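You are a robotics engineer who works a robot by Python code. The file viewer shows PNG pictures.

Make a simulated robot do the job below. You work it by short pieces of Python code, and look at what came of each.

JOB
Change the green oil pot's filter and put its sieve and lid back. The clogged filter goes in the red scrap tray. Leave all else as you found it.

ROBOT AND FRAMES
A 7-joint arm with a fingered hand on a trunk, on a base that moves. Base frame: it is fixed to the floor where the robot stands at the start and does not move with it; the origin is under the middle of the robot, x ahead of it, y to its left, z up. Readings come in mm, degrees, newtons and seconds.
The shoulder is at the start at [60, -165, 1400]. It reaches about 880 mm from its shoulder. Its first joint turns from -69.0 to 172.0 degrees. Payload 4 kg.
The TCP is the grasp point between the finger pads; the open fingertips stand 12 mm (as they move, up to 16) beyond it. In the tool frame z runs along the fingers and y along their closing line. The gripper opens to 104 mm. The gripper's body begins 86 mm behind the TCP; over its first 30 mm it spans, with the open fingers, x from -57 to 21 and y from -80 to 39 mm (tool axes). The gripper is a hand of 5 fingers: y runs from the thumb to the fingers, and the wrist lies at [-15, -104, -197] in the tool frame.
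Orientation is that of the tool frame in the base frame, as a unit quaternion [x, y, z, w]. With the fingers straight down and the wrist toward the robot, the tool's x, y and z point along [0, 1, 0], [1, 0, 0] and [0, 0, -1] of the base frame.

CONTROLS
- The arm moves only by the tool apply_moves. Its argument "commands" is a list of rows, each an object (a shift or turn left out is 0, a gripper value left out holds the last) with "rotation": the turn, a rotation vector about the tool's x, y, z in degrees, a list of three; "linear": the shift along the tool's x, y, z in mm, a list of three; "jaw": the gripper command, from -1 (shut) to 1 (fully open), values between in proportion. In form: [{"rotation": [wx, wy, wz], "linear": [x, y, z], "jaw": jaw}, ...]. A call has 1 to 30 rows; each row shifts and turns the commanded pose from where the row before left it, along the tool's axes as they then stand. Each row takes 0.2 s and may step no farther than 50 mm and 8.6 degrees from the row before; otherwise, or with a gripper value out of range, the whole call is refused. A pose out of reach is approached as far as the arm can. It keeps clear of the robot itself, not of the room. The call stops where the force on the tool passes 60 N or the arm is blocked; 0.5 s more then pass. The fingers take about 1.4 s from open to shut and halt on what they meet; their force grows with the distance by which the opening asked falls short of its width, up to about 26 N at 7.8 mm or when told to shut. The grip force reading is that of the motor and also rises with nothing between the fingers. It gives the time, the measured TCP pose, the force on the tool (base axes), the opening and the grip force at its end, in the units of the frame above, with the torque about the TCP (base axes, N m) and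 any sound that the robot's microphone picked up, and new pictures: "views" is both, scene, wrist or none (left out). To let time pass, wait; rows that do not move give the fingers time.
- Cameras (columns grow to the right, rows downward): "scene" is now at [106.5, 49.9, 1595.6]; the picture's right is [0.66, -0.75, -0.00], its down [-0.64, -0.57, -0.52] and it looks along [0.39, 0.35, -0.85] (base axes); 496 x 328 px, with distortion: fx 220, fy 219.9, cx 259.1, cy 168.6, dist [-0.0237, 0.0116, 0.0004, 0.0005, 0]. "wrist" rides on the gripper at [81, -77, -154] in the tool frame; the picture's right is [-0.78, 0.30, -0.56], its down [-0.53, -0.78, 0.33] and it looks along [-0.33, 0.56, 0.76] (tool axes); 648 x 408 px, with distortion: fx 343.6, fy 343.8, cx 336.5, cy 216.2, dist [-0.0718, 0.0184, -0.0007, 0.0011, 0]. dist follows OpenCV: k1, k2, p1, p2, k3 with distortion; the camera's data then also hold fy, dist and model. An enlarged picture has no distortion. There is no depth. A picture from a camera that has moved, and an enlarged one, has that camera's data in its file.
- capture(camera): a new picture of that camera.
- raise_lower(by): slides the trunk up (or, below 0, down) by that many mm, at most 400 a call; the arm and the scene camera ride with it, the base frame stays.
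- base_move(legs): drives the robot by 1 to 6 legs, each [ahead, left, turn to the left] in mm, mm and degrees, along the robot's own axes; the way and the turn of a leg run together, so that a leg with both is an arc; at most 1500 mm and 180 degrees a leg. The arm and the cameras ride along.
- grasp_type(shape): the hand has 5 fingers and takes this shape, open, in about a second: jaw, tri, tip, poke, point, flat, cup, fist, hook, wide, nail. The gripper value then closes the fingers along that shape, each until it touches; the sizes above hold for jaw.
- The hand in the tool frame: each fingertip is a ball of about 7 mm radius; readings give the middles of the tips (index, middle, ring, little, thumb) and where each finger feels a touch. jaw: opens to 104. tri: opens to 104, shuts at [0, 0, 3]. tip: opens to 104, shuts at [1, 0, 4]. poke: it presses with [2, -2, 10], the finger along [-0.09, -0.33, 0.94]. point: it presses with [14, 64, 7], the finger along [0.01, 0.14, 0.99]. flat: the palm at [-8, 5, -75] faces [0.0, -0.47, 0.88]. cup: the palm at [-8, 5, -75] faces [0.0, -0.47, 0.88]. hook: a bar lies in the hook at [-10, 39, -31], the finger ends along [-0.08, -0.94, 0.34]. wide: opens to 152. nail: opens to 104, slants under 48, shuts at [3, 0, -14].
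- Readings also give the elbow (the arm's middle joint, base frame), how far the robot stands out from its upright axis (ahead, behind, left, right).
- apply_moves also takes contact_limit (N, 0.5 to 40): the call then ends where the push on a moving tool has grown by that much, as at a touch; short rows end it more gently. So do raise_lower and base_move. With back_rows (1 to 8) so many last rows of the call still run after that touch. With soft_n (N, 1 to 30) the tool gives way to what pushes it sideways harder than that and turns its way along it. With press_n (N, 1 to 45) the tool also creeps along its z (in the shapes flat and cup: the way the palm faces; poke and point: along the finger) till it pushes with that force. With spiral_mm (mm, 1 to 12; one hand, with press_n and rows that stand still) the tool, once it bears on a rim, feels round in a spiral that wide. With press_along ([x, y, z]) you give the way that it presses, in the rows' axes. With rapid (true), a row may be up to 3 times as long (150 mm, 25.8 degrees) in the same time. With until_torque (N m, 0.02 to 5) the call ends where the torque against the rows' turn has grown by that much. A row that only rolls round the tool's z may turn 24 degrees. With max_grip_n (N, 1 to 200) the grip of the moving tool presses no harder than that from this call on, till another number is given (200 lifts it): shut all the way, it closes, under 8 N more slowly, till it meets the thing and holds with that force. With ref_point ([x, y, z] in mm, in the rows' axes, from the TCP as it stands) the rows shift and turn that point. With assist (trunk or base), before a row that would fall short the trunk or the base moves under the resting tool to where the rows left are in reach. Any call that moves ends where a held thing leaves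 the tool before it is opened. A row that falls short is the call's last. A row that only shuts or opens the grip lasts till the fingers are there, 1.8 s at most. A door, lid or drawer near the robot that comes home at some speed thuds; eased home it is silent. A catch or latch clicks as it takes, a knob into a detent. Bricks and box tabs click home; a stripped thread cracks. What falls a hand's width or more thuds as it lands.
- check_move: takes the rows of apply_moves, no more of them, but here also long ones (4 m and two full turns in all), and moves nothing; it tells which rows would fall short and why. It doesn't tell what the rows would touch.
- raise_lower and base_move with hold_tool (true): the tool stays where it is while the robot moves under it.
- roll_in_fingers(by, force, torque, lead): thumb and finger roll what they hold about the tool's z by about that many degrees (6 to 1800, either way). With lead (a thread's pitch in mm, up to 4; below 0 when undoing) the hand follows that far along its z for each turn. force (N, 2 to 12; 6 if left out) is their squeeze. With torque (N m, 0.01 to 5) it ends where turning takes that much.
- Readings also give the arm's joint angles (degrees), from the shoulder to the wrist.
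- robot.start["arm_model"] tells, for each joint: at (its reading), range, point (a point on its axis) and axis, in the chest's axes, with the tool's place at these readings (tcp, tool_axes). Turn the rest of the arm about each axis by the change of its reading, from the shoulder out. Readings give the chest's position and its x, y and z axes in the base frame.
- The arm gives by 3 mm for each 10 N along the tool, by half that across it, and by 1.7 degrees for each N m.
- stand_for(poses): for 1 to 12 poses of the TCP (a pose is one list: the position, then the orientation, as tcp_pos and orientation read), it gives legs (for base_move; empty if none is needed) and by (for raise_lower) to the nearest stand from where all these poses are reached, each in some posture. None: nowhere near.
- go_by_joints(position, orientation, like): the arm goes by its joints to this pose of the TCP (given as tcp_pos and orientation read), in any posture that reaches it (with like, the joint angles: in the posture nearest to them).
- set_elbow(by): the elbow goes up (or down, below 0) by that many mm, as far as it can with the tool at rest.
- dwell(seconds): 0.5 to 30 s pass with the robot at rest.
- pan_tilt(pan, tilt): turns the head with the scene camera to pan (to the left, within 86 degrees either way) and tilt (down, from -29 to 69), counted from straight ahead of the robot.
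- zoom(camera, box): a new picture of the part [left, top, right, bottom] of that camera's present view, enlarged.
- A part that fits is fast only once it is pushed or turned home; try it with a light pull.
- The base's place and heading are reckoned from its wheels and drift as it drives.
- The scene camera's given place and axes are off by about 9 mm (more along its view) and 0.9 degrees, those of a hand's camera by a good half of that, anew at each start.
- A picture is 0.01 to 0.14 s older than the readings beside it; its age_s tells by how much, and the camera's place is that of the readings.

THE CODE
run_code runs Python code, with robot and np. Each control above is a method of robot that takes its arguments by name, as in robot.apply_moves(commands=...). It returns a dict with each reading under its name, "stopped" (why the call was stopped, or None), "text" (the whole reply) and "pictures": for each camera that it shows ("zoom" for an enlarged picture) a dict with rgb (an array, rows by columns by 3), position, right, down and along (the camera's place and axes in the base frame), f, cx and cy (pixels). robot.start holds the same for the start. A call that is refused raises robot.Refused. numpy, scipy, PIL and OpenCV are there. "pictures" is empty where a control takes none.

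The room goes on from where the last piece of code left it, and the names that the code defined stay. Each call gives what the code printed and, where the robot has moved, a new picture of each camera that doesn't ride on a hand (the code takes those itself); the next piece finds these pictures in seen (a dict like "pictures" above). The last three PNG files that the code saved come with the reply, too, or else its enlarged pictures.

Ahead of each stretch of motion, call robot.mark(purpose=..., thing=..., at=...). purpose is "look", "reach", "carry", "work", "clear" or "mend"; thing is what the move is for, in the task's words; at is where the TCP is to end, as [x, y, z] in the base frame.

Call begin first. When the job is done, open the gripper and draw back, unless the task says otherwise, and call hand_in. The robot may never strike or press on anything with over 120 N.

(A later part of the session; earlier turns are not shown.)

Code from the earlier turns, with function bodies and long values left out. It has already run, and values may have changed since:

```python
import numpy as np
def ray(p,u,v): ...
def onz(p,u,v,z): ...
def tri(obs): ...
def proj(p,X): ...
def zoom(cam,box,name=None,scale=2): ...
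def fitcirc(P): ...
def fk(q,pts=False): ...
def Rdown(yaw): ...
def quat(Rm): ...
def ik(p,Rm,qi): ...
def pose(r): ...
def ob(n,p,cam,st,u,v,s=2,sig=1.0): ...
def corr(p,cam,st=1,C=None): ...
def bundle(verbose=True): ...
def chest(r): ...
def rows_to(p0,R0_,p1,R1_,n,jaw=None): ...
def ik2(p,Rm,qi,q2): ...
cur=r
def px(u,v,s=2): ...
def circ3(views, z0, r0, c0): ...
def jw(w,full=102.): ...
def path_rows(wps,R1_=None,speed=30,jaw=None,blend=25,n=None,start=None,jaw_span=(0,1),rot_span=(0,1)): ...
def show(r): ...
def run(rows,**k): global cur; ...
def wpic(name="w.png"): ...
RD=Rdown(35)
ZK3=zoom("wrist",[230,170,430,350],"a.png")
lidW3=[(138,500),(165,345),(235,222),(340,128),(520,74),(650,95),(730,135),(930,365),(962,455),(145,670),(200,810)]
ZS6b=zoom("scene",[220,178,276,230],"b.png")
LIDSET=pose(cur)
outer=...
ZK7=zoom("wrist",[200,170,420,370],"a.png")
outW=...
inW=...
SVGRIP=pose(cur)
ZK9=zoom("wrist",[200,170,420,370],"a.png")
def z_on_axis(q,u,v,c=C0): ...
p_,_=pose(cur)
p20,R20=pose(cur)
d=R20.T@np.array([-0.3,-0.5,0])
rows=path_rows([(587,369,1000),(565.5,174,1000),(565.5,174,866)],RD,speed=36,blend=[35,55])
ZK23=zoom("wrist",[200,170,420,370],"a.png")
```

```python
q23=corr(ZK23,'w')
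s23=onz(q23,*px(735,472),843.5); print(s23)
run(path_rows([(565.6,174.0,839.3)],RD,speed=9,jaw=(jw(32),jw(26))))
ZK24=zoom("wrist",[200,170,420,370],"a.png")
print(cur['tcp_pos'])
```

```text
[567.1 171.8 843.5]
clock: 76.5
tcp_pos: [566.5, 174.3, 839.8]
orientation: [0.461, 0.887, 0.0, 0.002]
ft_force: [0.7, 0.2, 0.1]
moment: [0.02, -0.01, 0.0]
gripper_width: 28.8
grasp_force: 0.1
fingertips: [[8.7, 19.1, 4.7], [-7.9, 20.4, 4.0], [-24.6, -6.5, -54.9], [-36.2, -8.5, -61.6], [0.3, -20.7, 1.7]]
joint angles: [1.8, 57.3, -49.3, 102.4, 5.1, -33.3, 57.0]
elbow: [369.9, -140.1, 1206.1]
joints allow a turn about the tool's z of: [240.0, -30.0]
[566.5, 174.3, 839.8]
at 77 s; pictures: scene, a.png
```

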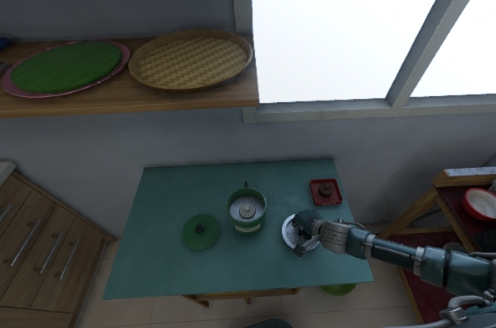

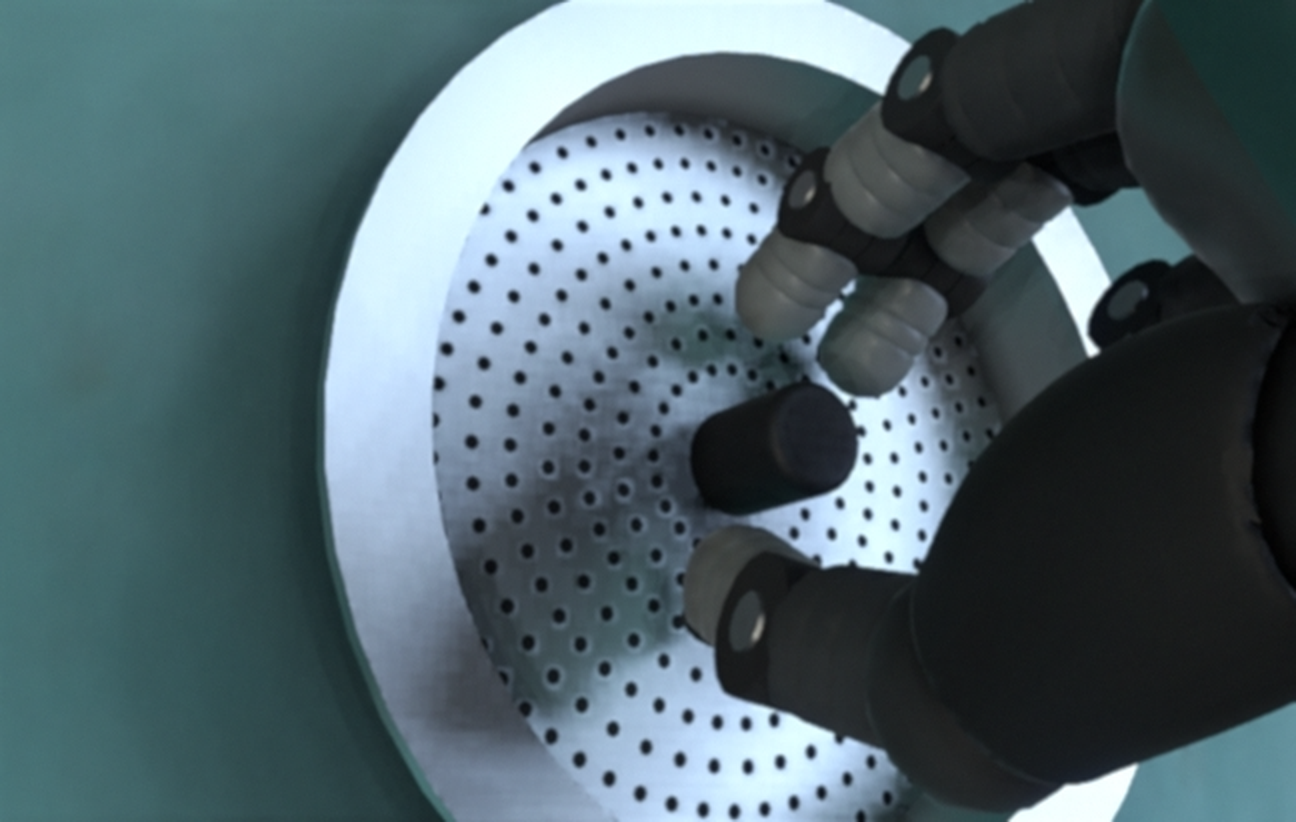

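```python
run([{'linear':[0,0,0.7],'jaw':jw(22)},{'jaw':-1},{'jaw':-1}],max_grip_n=12)
assert 3<cur['gripper_width']<11
robot.mark(purpose="carry",thing="sieve",at=[587.4,369.4,941])
p_,_=pose(cur)
rows=path_rows([(p_[0],p_[1],1003),(587.4,369.4,1003),(587.4,369.4,973)],RD,speed=32,blend=[45,25])
run(rows)
ZK25=zoom("wrist",[160,150,450,408],"a.png")
ZS25=zoom("scene",[220,178,276,230],"b.png")
```

```text
clock: 78.5
tcp_pos: [566.7, 174.7, 839.7]
orientation: [0.461, 0.887, 0.0, 0.002]
ft_force: [-0.8, -0.5, 1.4]
mean force: [0.35, -0.18, 0.66]
moment: [0.01, -0.02, -0.01]
gripper_width: 15.1
grasp_force: 12.3
fingertips: [[7.3, 13.6, 3.4], [-9.5, 11.1, 3.0], [-25.7, -5.8, -64.4], [-36.1, -6.9, -70.1], [1.0, -10.7, 0.9]]
touch: [[5.3, 9.0, 2.9], [-5.7, 7.6, 3.1], -, -, [0.5, -4.9, 0.7]]
joint angles: [1.8, 57.2, -49.3, 102.3, 5.0, -33.3, 57.0]
elbow: [367.0, -139.5, 1206.0]
joints allow a turn about the tool's z of: [240.0, -30.0]
Traceback (most recent call last):
  File "code49", line 3, in <module>
    assert 3<cur['gripper_width']<11
           ^^^^^^^^^^^^^^^^^^^^^^^^^
AssertionError
at 78 s; pictures: scene
```

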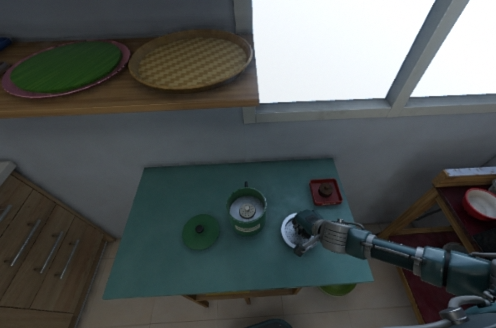

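```python
ZK25a=zoom("wrist",[200,170,420,370],"a.png")
```

```text
at 78 s; pictures: a.png
```

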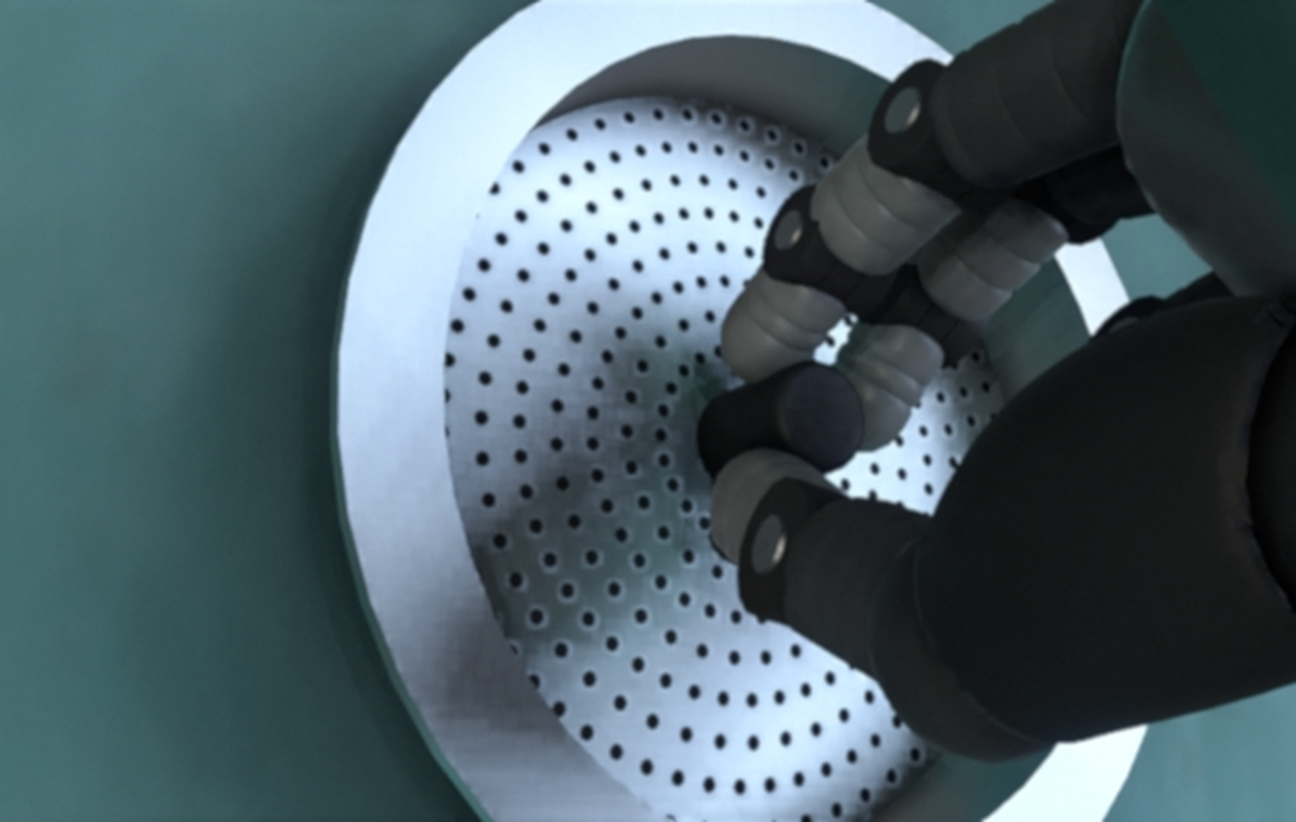

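```python
p_,R_=pose(cur)
s=onz(corr(ZK25a,'w'),*px(821,415),p_[2]+4.5); off=R_.T@(s-p_); print(off)
p9,R9=SVGRIP; s9=onz(corr(ZK9,'w'),*px(831,441),p9[2]+4.5); off9=R9.T@(s9-p9); print(off9,s9)
tg_=p9+RD@(off9-off); print(tg_)
robot.mark(purpose="carry",thing="sieve",at=[float(tg_[0]),float(tg_[1]),941])
rows=path_rows([(p_[0],p_[1],1003),(tg_[0],tg_[1],1003),(tg_[0],tg_[1],973)],RD,speed=32,blend=[45,25])
run(rows)
ZK25=zoom("wrist",[160,150,450,408],"a.png")
ZS25=zoom("scene",[220,178,276,230],"b.png")
```

```text
[-1.5  1.3 -4.5]
[-2.5 -0.4 -4.5] [588.4 367.6 945.2]
[586.5 368.1 940.7]
clock: 82.1
tcp_pos: [586.0, 366.4, 972.9]
orientation: [0.463, 0.886, -0.001, 0.0]
ft_force: [0.9, -0.5, -0.1]
moment: [0.02, -0.02, 0.0]
gripper_width: 13.1
grasp_force: 12.6
fingertips: [[8.2, 11.6, 2.9], [-9.5, 11.1, 3.0], [-24.5, -3.6, -66.4], [-37.7, -5.6, -69.6], [0.1, -10.8, 2.4]]
touch: [[4.8, 9.0, 2.7], [-6.6, 7.8, 4.1], -, -, [0.9, -4.8, 1.6]]
joint angles: [26.5, 37.7, -53.7, 111.1, 16.1, -69.5, 48.8]
elbow: [434.1, -16.5, 1158.4]
joints allow a turn about the tool's z of: [90.0, -220.0]
at 82 s; pictures: scene, a.png, b.png
```

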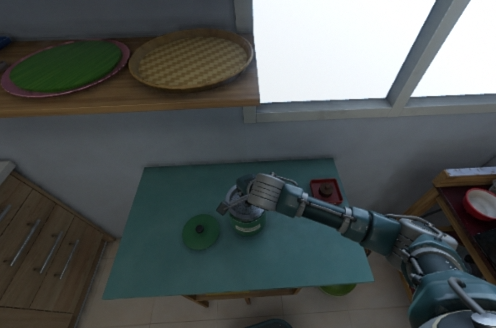

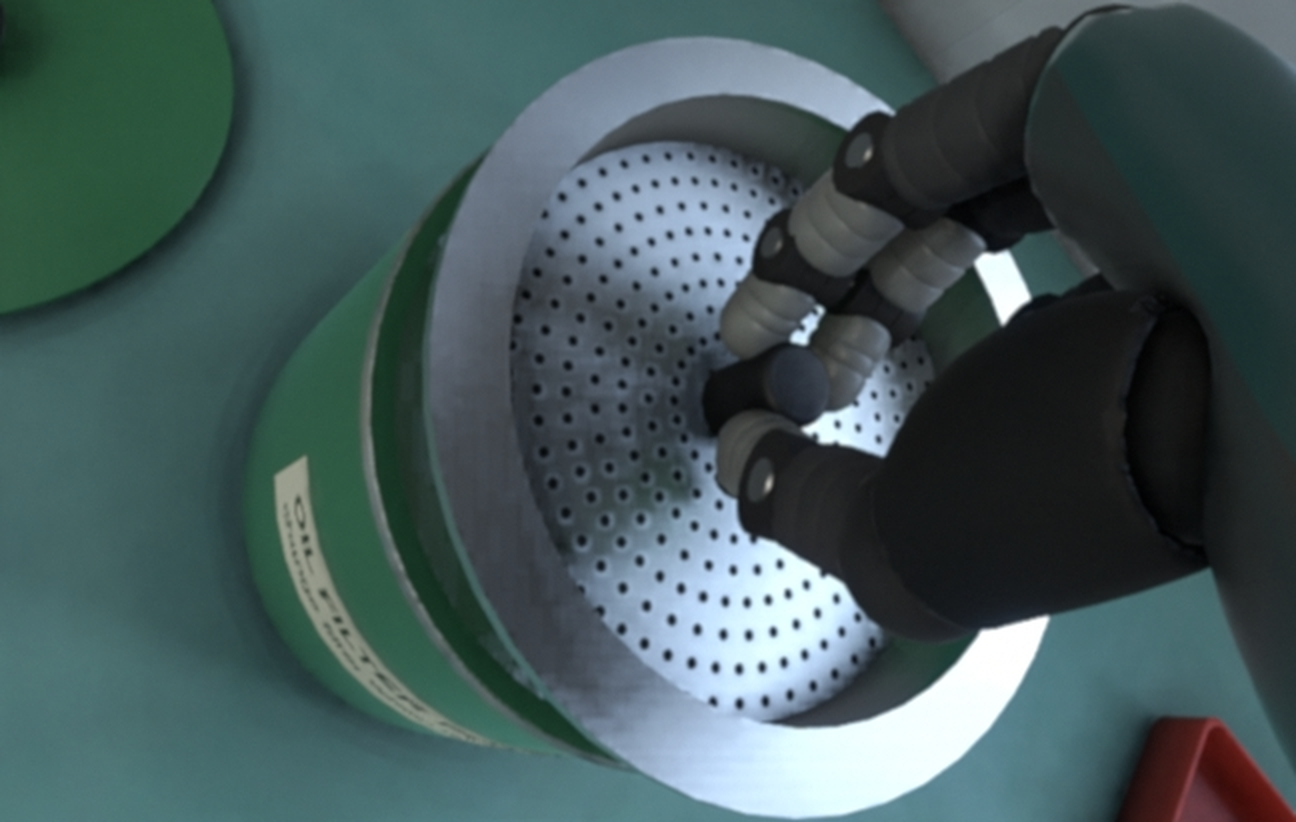

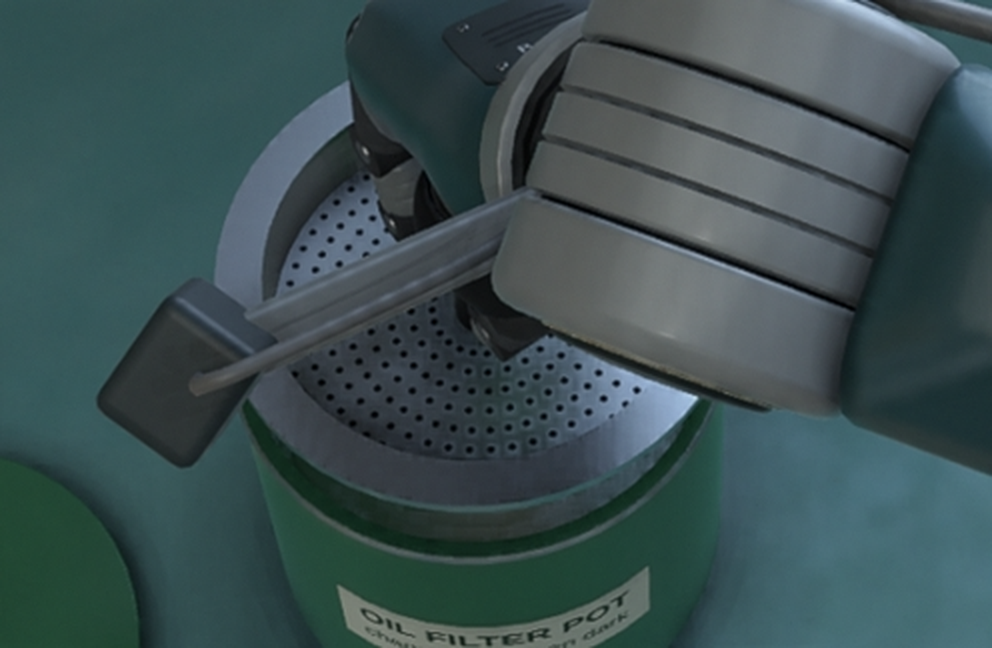

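```python
q25=corr(ZK25,'w'); p_,R_=pose(cur)
o25=[(429,370),(443,255),(490,148),(560,82),(640,43),(705,36),(790,52),(880,100),(1010,255),(1030,298),(445,490),(490,605),(555,705),(640,772),(730,810),(800,818),(900,798),(985,735),(1045,630)]
i25=[(511,360),(523,265),(560,182),(620,125),(720,94),(790,104),(840,128),(525,470),(565,565),(630,650),(720,708),(810,727),(890,710),(950,668)]
for zz in (976,978,980): print(zz,fitcirc([onz(q25,*px(u,v),zz) for u,v in o25]),fitcirc([onz(q25,*px(u,v),zz) for u,v in i25]))
print('post',onz(q25,*px(799,384),977.4),onz(q25,*px(740,400),958))
print('label',onz(q25,*px(307,456),899.2))
rim25=[(366,420),(378,325),(405,248),(378,510),(420,610),(480,685),(560,742)]
for zz in (942,944): print('rim',zz,fitcirc([onz(q25,*px(u,v),zz) for u,v in rim25]))
q7=corr(ZK7,'w')
print('orig',fitcirc([onz(q7,*px(u,v),946) for u,v in outW]),fitcirc([onz(q7,*px(u,v),946) for u,v in inW]))
```

```text
976 (array([589.9, 365.7]), np.float64(68.4), 0.54) (array([590.2, 365.9]), np.float64(56.1), 0.4)
978 (array([588.4, 366. ]), np.float64(67.5), 0.54) (array([588.6, 366.2]), np.float64(55.3), 0.39)
980 (array([586.8, 366.4]), np.float64(66.6), 0.53) (array([587.1, 366.5]), np.float64(54.6), 0.39)
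post [587.4 366.3 977.4] [587.9 367.  958. ]
label [529.3 396.7 899.2]
rim 942 (array([589.1, 368.6]), np.float64(65.9), 0.13)
rim 944 (array([587.8, 368.8]), np.float64(65.1), 0.12)
orig (array([589.3, 368.2]), np.float64(68.2), 0.2) (array([589.5, 368.1]), np.float64(56.1), 0.27)
at 82 s; pictures: none, as the robot has not moved
```

```python
d=R_.T@np.array([-0.2,2.0,0])
rows=[{'linear':[float(d[0]),float(d[1]),4]}]+[{'linear':[0,0,x]} for x in (5,5,5,4,4,3,3,3,3)]
run(rows,contact_limit=3)
ZK26=zoom("wrist",[200,170,420,370],"a.png")
ZS26=zoom("scene",[220,178,276,230],"b.png")
```

```text
clock: 84.4
tcp_pos: [587.3, 368.1, 941.5]
orientation: [0.463, 0.886, 0.0, 0.0]
ft_force: [-0.2, 0.4, 1.0]
moment: [0.01, -0.01, 0.03]
gripper_width: 12.6
grasp_force: 11.4
fingertips: [[8.8, 11.8, 3.7], [-9.5, 11.1, 3.0], [-24.5, -3.6, -66.4], [-37.7, -5.6, -69.6], [0.7, -10.7, 2.5]]
touch: [[4.6, 8.5, 4.1], [-5.4, 8.6, 6.4], -, -, [1.7, -5.1, 1.7]]
joint angles: [25.3, 36.6, -55.4, 106.8, 13.6, -65.2, 49.7]
elbow: [434.0, -8.9, 1146.7]
joints allow a turn about the tool's z of: [100.0, -210.0]
stopped in row 9: the force on the tool changed by as much as was asked; the commanded pose now lies on the row's line, as far along as the tool got
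at 84 s; pictures: scene, a.png, b.png
```

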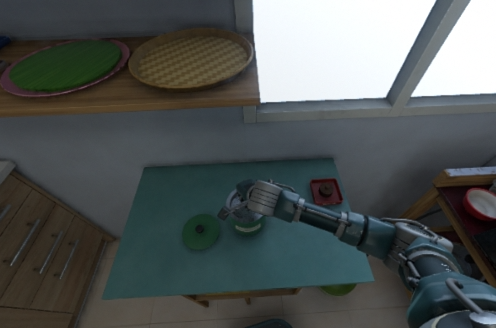

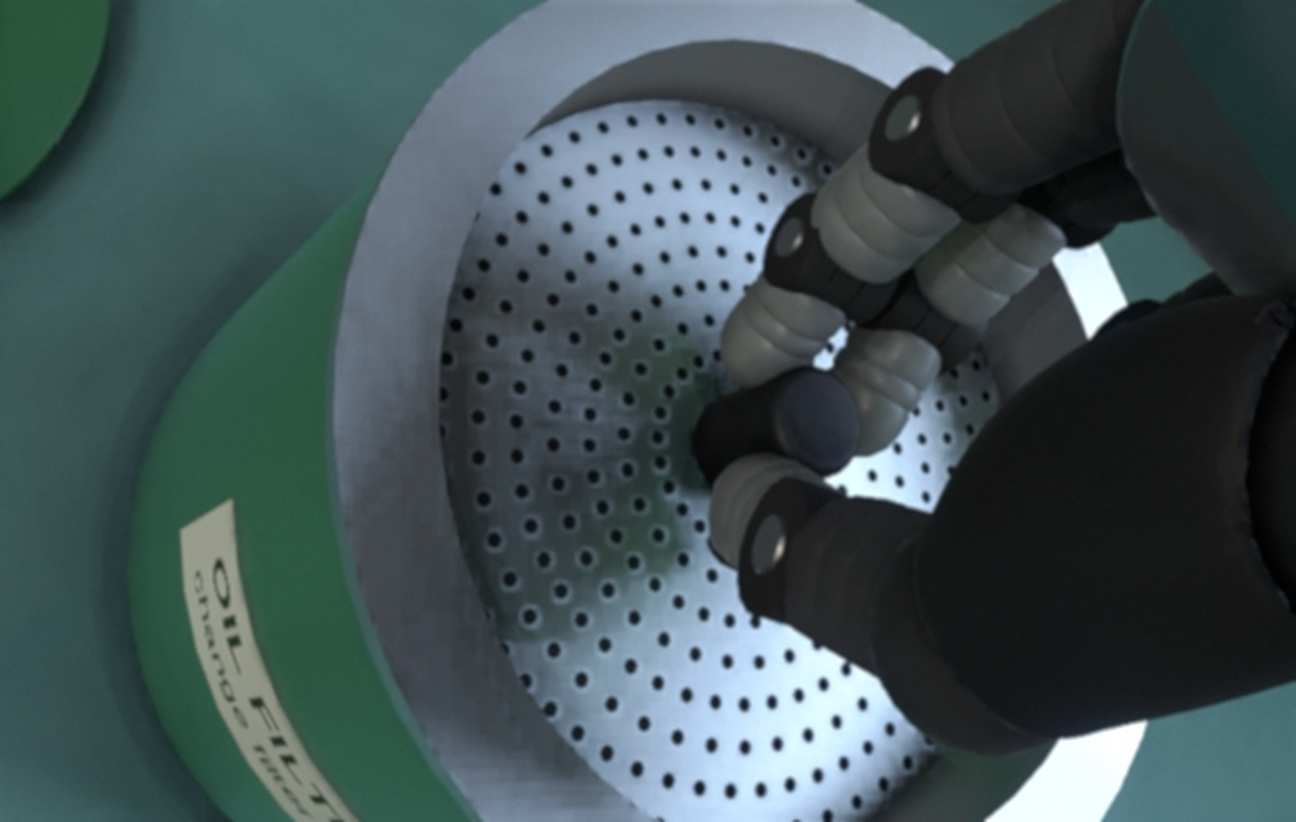

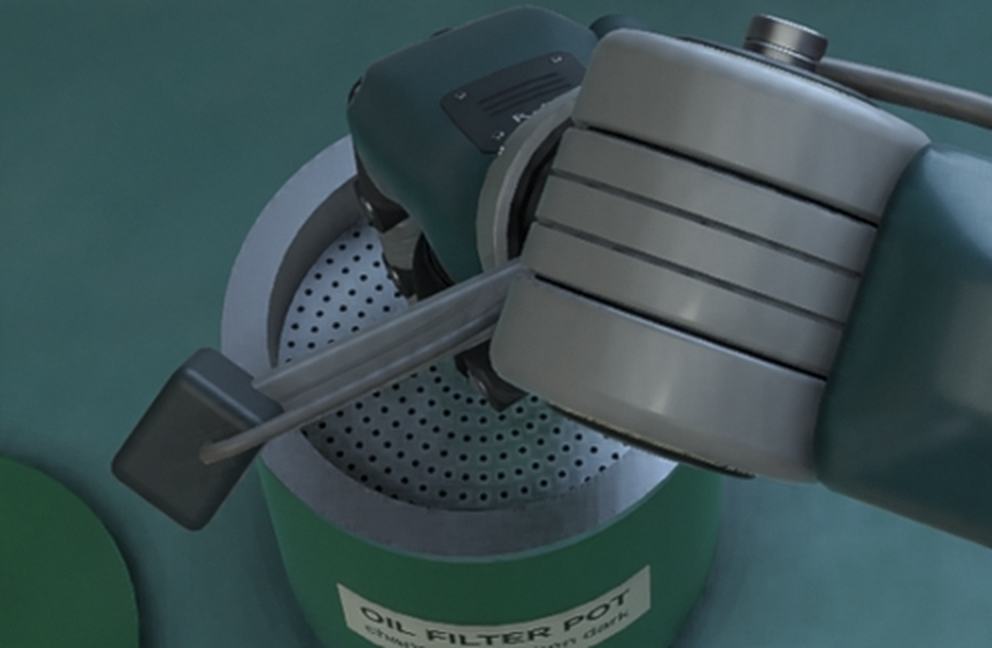

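```python
robot.mark(purpose="clear",thing="sieve",at=[587.3,368.1,985])
run([{'jaw':jw(32)}])
robot.mark(purpose="reach",thing="lid of the green oil pot",at=[511,531,854])
rows=path_rows([(587.3,368.1,1000),(511,531,1000),(511,531,882)],RD,speed=36,blend=[32,50],jaw=(jw(32),jw(48)),jaw_span=(.25,.7))
run(rows)
ZK27=zoom("wrist",[200,170,420,370],"a.png")
ZS27=zoom("scene",[220,178,276,230],"b.png")
```

```text
clock: 86.2
tcp_pos: [587.2, 367.8, 941.7]
orientation: [0.463, 0.886, 0.0, 0.0]
ft_force: [-0.2, 0.3, -0.1]
mean force: [-0.01, 0.06, -0.02]
moment: [0.0, -0.05, 0.05]
gripper_width: 32.4
grasp_force: 0.1
fingertips: [[8.9, 23.0, 3.6], [-7.3, 23.4, 4.4], [-24.9, -5.8, -56.1], [-35.9, -7.7, -61.6], [0.6, -23.5, 2.8]]
joint angles: [25.3, 36.6, -55.4, 106.8, 13.7, -65.3, 49.7]
elbow: [434.0, -8.9, 1146.7]
joints allow a turn about the tool's z of: [100.0, -210.0]
clock: 89.3
tcp_pos: [509.1, 530.5, 880.3]
orientation: [0.463, 0.886, 0.001, -0.002]
ft_force: [-0.2, 0.4, 0.9]
moment: [-0.02, 0.02, -0.04]
gripper_width: 47.9
grasp_force: 0.0
fingertips: [[8.6, 31.3, 4.1], [-7.7, 32.5, 3.8], [-24.9, -7.4, -55.2], [-35.9, -7.7, -61.6], [-0.3, -33.2, 2.8]]
joint angles: [28.6, 9.2, -66.0, 83.2, -1.5, -66.1, 58.8]
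elbow: [398.9, 142.0, 1105.8]
joints allow a turn about the tool's z of: [60.0, -130.0]
at 89 s; pictures: scene, a.png, b.png
```

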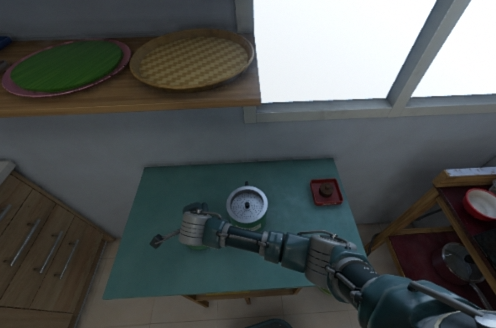

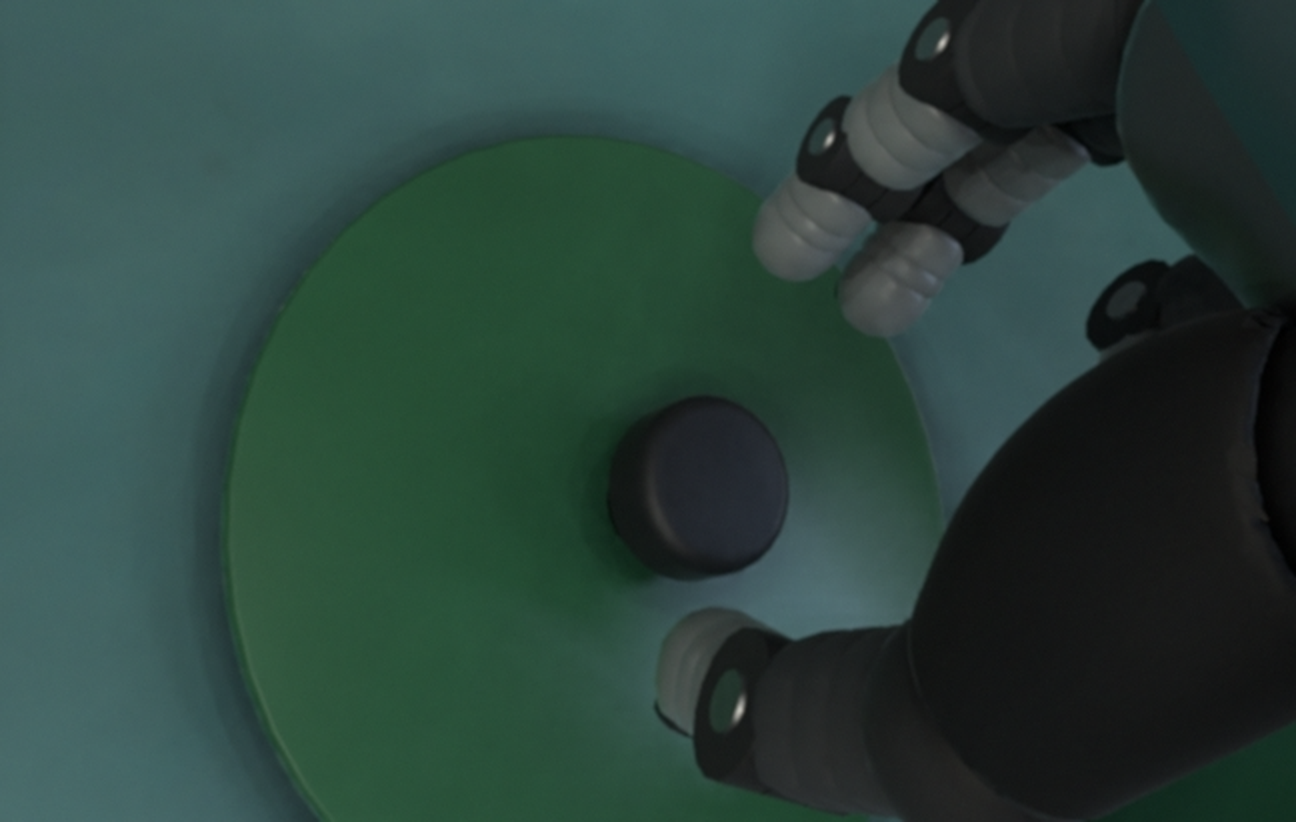

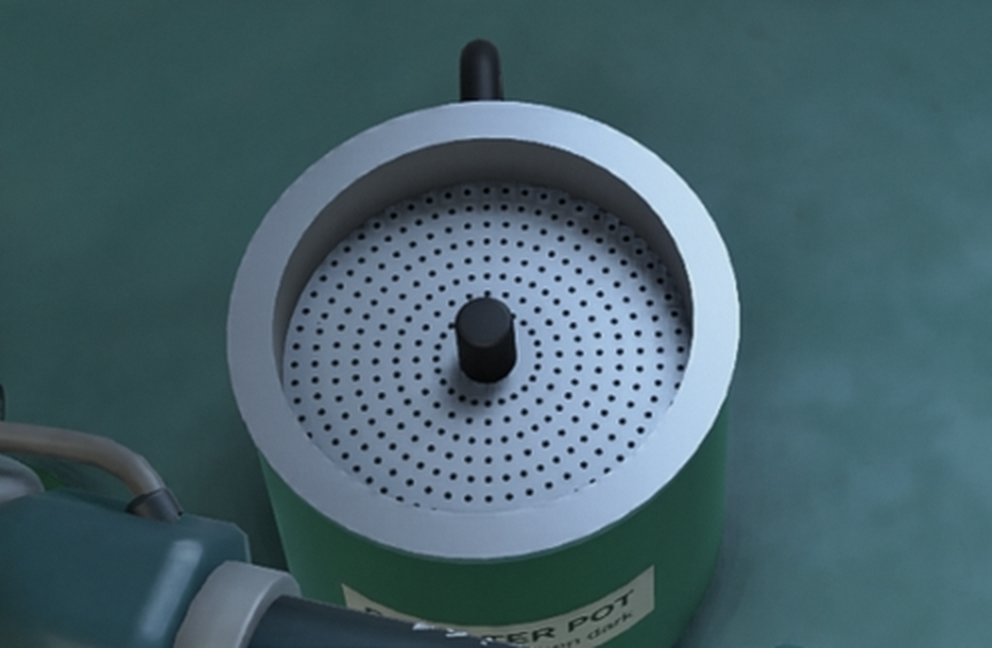

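```python
k27=onz(corr(ZK27,'w'),*px(717,480),857.5); print(k27)
t=(k27[:2]+LIDSET[0][:2])/2
run(path_rows([(t[0],t[1],853.6)],RD,speed=9,jaw=(jw(48),jw(42)))+[{'jaw':-1},{'jaw':-1}],max_grip_n=14)
ZK28=zoom("wrist",[230,170,430,350],"a.png")
```

```text
[508.9 529.3 857.5]
clock: 92.3
tcp_pos: [509.9, 531.0, 855.1]
orientation: [0.463, 0.886, 0.001, -0.002]
ft_force: [0.0, 1.2, 0.5]
mean force: [-0.44, 0.15, 0.55]
moment: [0.0, -0.01, 0.01]
gripper_width: 19.3
grasp_force: 10.2
fingertips: [[8.6, 14.6, 4.4], [-8.4, 17.3, 4.1], [-25.0, -6.6, -58.5], [-35.8, -8.0, -64.0], [0.4, -18.4, 2.7]]
touch: [[4.5, 11.0, 4.5], [-8.5, 14.0, 4.4], -, -, [-0.9, -12.8, 3.2]]
joint angles: [27.5, 8.2, -66.2, 78.6, -3.2, -62.1, 59.7]
elbow: [394.3, 144.5, 1102.9]
joints allow a turn about the tool's z of: [50.0, -120.0]
at 92 s; pictures: scene, a.png
```

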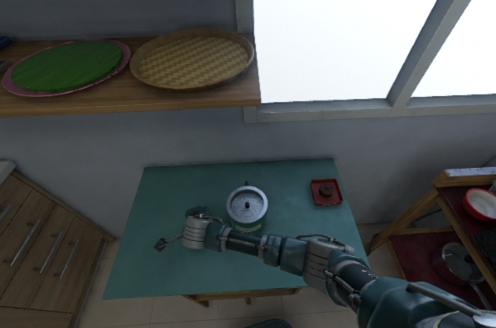

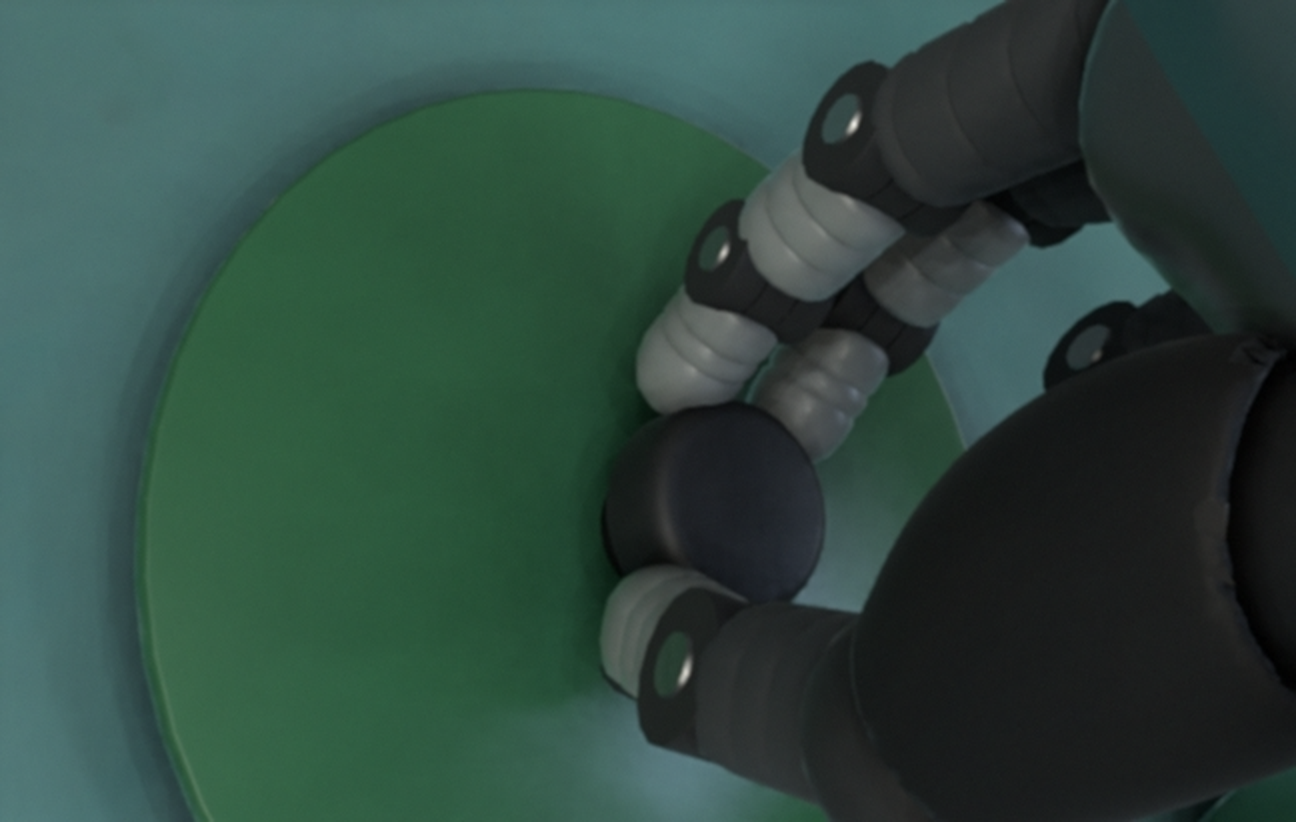

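```python
robot.mark(purpose="carry",thing="lid of the green oil pot",at=[588,370.3,974])
p_,R_=pose(cur)
rows=path_rows([(p_[0],p_[1],1020),(588.2,370.5,1020),(588.2,370.5,994)],RD,speed=32,blend=[42,22])
run(rows)
ZK29=zoom("wrist",[160,150,450,408],"a.png")
ZS29=zoom("scene",[220,178,276,230],"b.png")
```

```text
clock: 96.0
tcp_pos: [588.5, 371.1, 996.1]
orientation: [0.461, 0.887, -0.003, 0.002]
ft_force: [0.1, -0.4, -0.7]
moment: [0.02, 0.04, 0.01]
gripper_width: 20.0
grasp_force: 13.8
fingertips: [[8.4, 14.1, 2.4], [-9.0, 17.0, 4.3], [-24.9, -4.8, -65.1], [-37.1, -6.3, -69.5], [0.0, -17.4, 2.9]]
touch: [[5.2, 10.2, 3.6], [-7.8, 13.4, 3.7], -, -, [-0.7, -12.5, 3.3]]
joint angles: [27.1, 36.3, -50.9, 112.7, 17.6, -73.4, 46.2]
elbow: [440.2, -7.2, 1156.8]
joints allow a turn about the tool's z of: [90.0, -220.0]
at 96 s; pictures: scene, a.png, b.png
```

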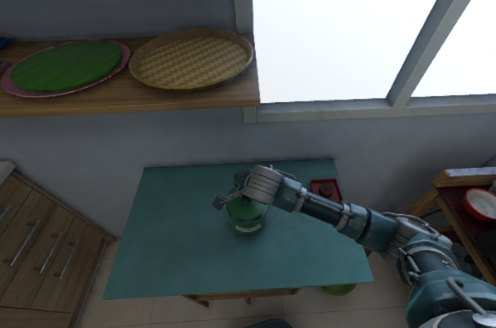

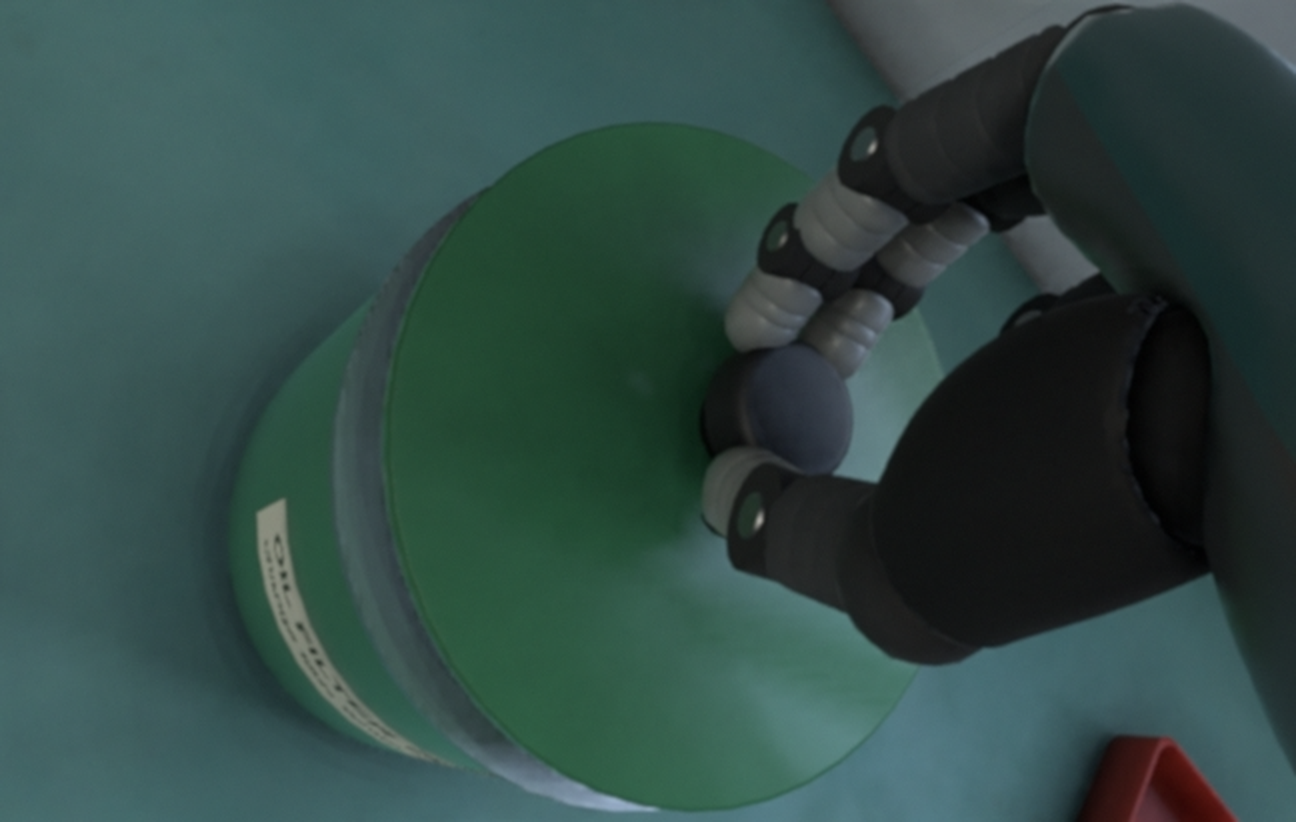

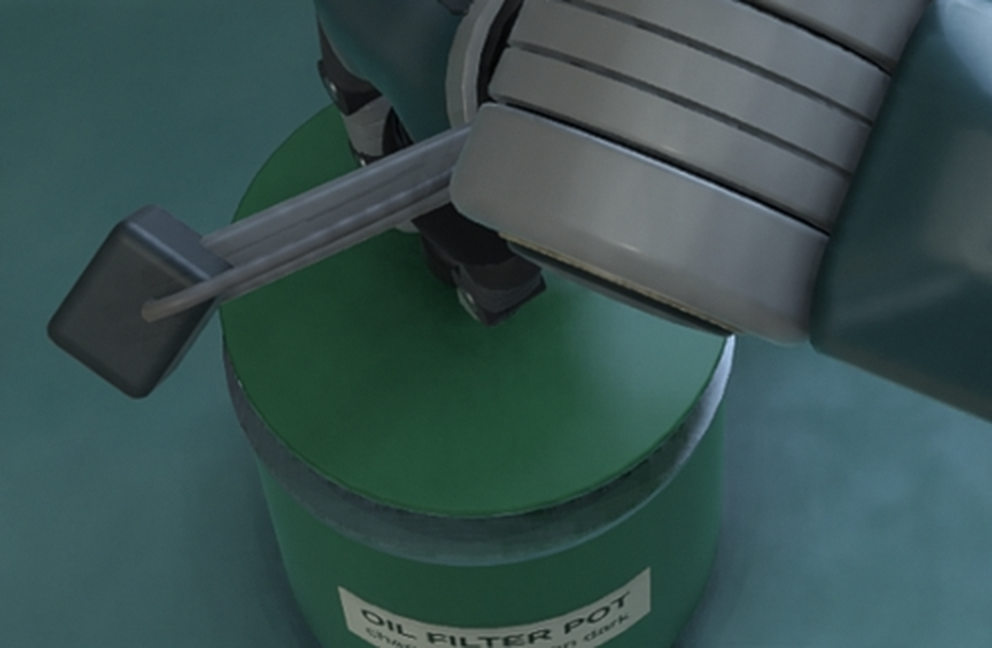

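```python
q29=corr(ZK29,'w'); p_,R_=pose(cur)
l29=[(388,440),(402,335),(440,250),(495,184),(570,138),(655,122),(740,136),(808,172),(920,315),(943,372),(400,550),(440,650),(505,735),(590,790),(690,810),(790,790),(865,740),(915,675)]
f29=[(336,470),(348,370),(385,285),(430,228),(345,570),(385,665),(440,735),(520,790)]
for zz in (969,971,973): print('lid',zz,fitcirc([onz(q29,*px(u,v),zz) for u,v in l29]))
for zz in (945,946,947): print('flange',zz,fitcirc([onz(q29,*px(u,v),zz) for u,v in f29]))
print('knob',onz(q29,*px(800,410),999.5),'label',onz(q29,*px(285,498),899.2))
print('lid orig',fitcirc([onz(corr(ZK3,'w'),*px(u,v),949) for u,v in lidW3]))
print('sieve now',fitcirc([onz(corr(ZS27,'s'),*px(u-3,v-2),946) for u,v in outer]),'orig',fitcirc([onz(corr(ZS6b,'s'),*px(u,v),946) for u,v in outer]))
qs=corr(ZS29,'s')
print('scene lid',fitcirc([onz(qs,*px(u,v),971) for u,v in [(233,215),(275,148),(330,105),(222,335),(250,410),(310,470),(390,506),(470,517),(560,503),(640,460),(700,395),(727,338)]]))
```

```text
lid 969 (array([591.1, 370. ]), np.float64(66.2), 0.6)
lid 971 (array([589.8, 370.3]), np.float64(65.4), 0.6)
lid 973 (array([588.5, 370.6]), np.float64(64.7), 0.59)
flange 945 (array([591.9, 368.8]), np.float64(69.6), 0.2)
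flange 946 (array([591.3, 368.9]), np.float64(69.2), 0.19)
flange 947 (array([590.7, 369.1]), np.float64(68.9), 0.19)
knob [587.9 369.9 999.5] label [529.9 398.2 899.2]
lid orig (array([589.8, 369.6]), np.float64(66.9), 0.25)
sieve now (array([590.5, 369.4]), np.float64(68.8), 1.04) orig (array([589.5, 368.4]), np.float64(68.6), 1.02)
scene lid (array([589.4, 368.7]), np.float64(67.1), 0.25)
at 96 s; pictures: none, as the robot has not moved
```

```python
d=R_.T@np.array([0.3,-0.6,0])
rows=[{'linear':[float(d[0]),float(d[1]),4]}]+[{'linear':[0,0,x]} for x in (5,4,4,3,3,3,3)]
run(rows,contact_limit=3.5)
ZK30=zoom("wrist",[230,170,430,350],"a.png")
ZS30=zoom("scene",[220,178,276,230],"b.png")
```

```text
clock: 97.7
tcp_pos: [588.5, 370.9, 980.4]
orientation: [0.461, 0.887, -0.002, 0.002]
ft_force: [0.4, 0.2, 0.5]
moment: [-0.01, -0.03, 0.02]
gripper_width: 20.0
grasp_force: 14.4
fingertips: [[8.0, 13.2, 3.0], [-10.0, 17.5, 2.6], [-24.7, -3.1, -65.3], [-37.1, -6.3, -69.5], [0.0, -17.4, 2.9]]
touch: [[5.3, 10.1, 4.3], [-8.5, 13.2, 4.8], -, -, [-1.4, -12.2, 2.8]]
joint angles: [26.6, 36.5, -52.1, 111.0, 16.6, -71.0, 46.9]
elbow: [440.0, -5.8, 1156.0]
joints allow a turn about the tool's z of: [90.0, -220.0]
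stopped in row 6: the force on the tool changed by as much as was asked; the commanded pose now lies on the row's line, as far along as the tool got
at 98 s; pictures: scene, a.png, b.png
```

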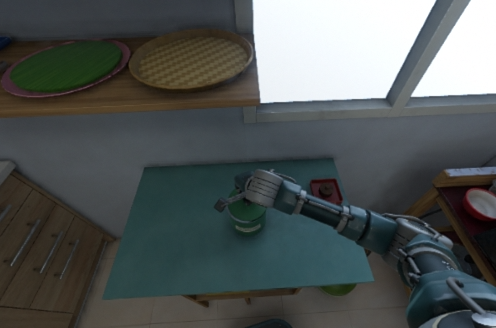

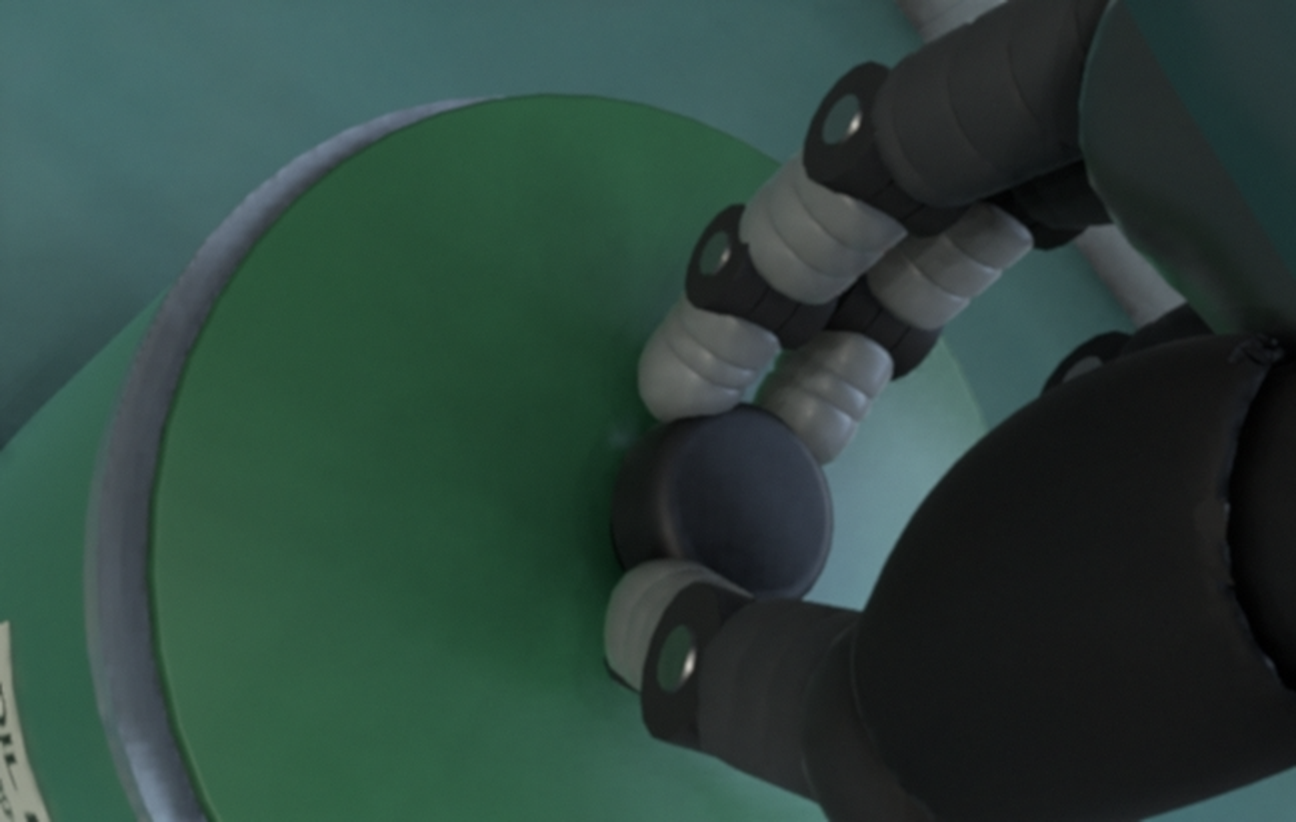

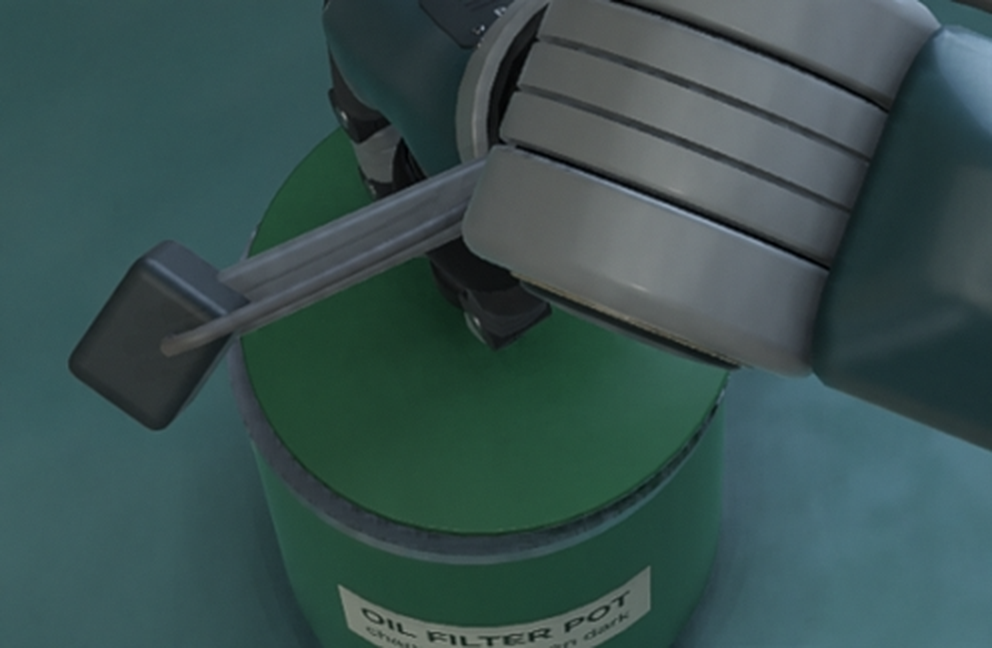

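```python
q30=corr(ZK30,'w'); qs=corr(ZS30,'s'); p_,R_=pose(cur)
l30=[(154,550),(165,430),(205,320),(275,222),(365,148),(470,103),(560,94),(660,110),(770,157),(945,345),(985,420),(165,680),(210,810)]
f30=[(98,540),(112,410),(160,300),(230,212),(310,152),(400,110),(460,99),(105,680),(145,810)]
ls=[(255,240),(285,180),(335,132),(243,345),(265,415),(320,480),(400,522),(480,533),(560,521),(640,482),(700,425),(728,375)]
fs=[(230,365),(245,420),(290,485),(350,530),(420,553),(480,557),(550,549),(620,520),(680,470),(722,405)]
for zz in (952,954,956): print('lid',zz,fitcirc([onz(q30,*px(u,v),zz) for u,v in l30]),fitcirc([onz(qs,*px(u,v),zz) for u,v in ls]))
for zz in (945,946,947): print('flange',zz,fitcirc([onz(q30,*px(u,v),zz) for u,v in f30]),fitcirc([onz(qs,*px(u,v),zz) for u,v in fs]))
print('knob',onz(q30,*px(752,503),983.5),'label',onz(q30,*px(8,621),899.2),onz(qs,*px(339,585),899.2),onz(qs,*px(650,566),899.2))
ZS30b=zoom("scene",[224,200,252,228],"a.png")
ZS30c=zoom("scene",[248,200,276,228],"b.png")
ZK30b=zoom("wrist",[160,150,450,408],"c.png")
```

```text
lid 952 (array([596.3, 363.2]), np.float64(70.3), 0.54) (array([594.3, 367. ]), np.float64(67.1), 0.53)
lid 954 (array([594.9, 363.6]), np.float64(69.5), 0.54) (array([593.2, 366.7]), np.float64(66.9), 0.53)
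lid 956 (array([593.6, 363.9]), np.float64(68.7), 0.53) (array([592.1, 366.3]), np.float64(66.7), 0.53)
flange 945 (array([591.2, 369.1]), np.float64(68.1), 0.26) (array([590.8, 368.4]), np.float64(68.0), 0.17)
flange 946 (array([590.6, 369.2]), np.float64(67.8), 0.26) (array([590.3, 368.2]), np.float64(67.9), 0.17)
flange 947 (array([590. , 369.3]), np.float64(67.4), 0.26) (array([589.8, 368.1]), np.float64(67.8), 0.17)
knob [590.3 368.2 983.5] label [529.5 397.5 899.2] [529.4 397.5 899.2] [549.  316.4 899.2]
at 98 s; pictures: a.png, b.png, c.png
```

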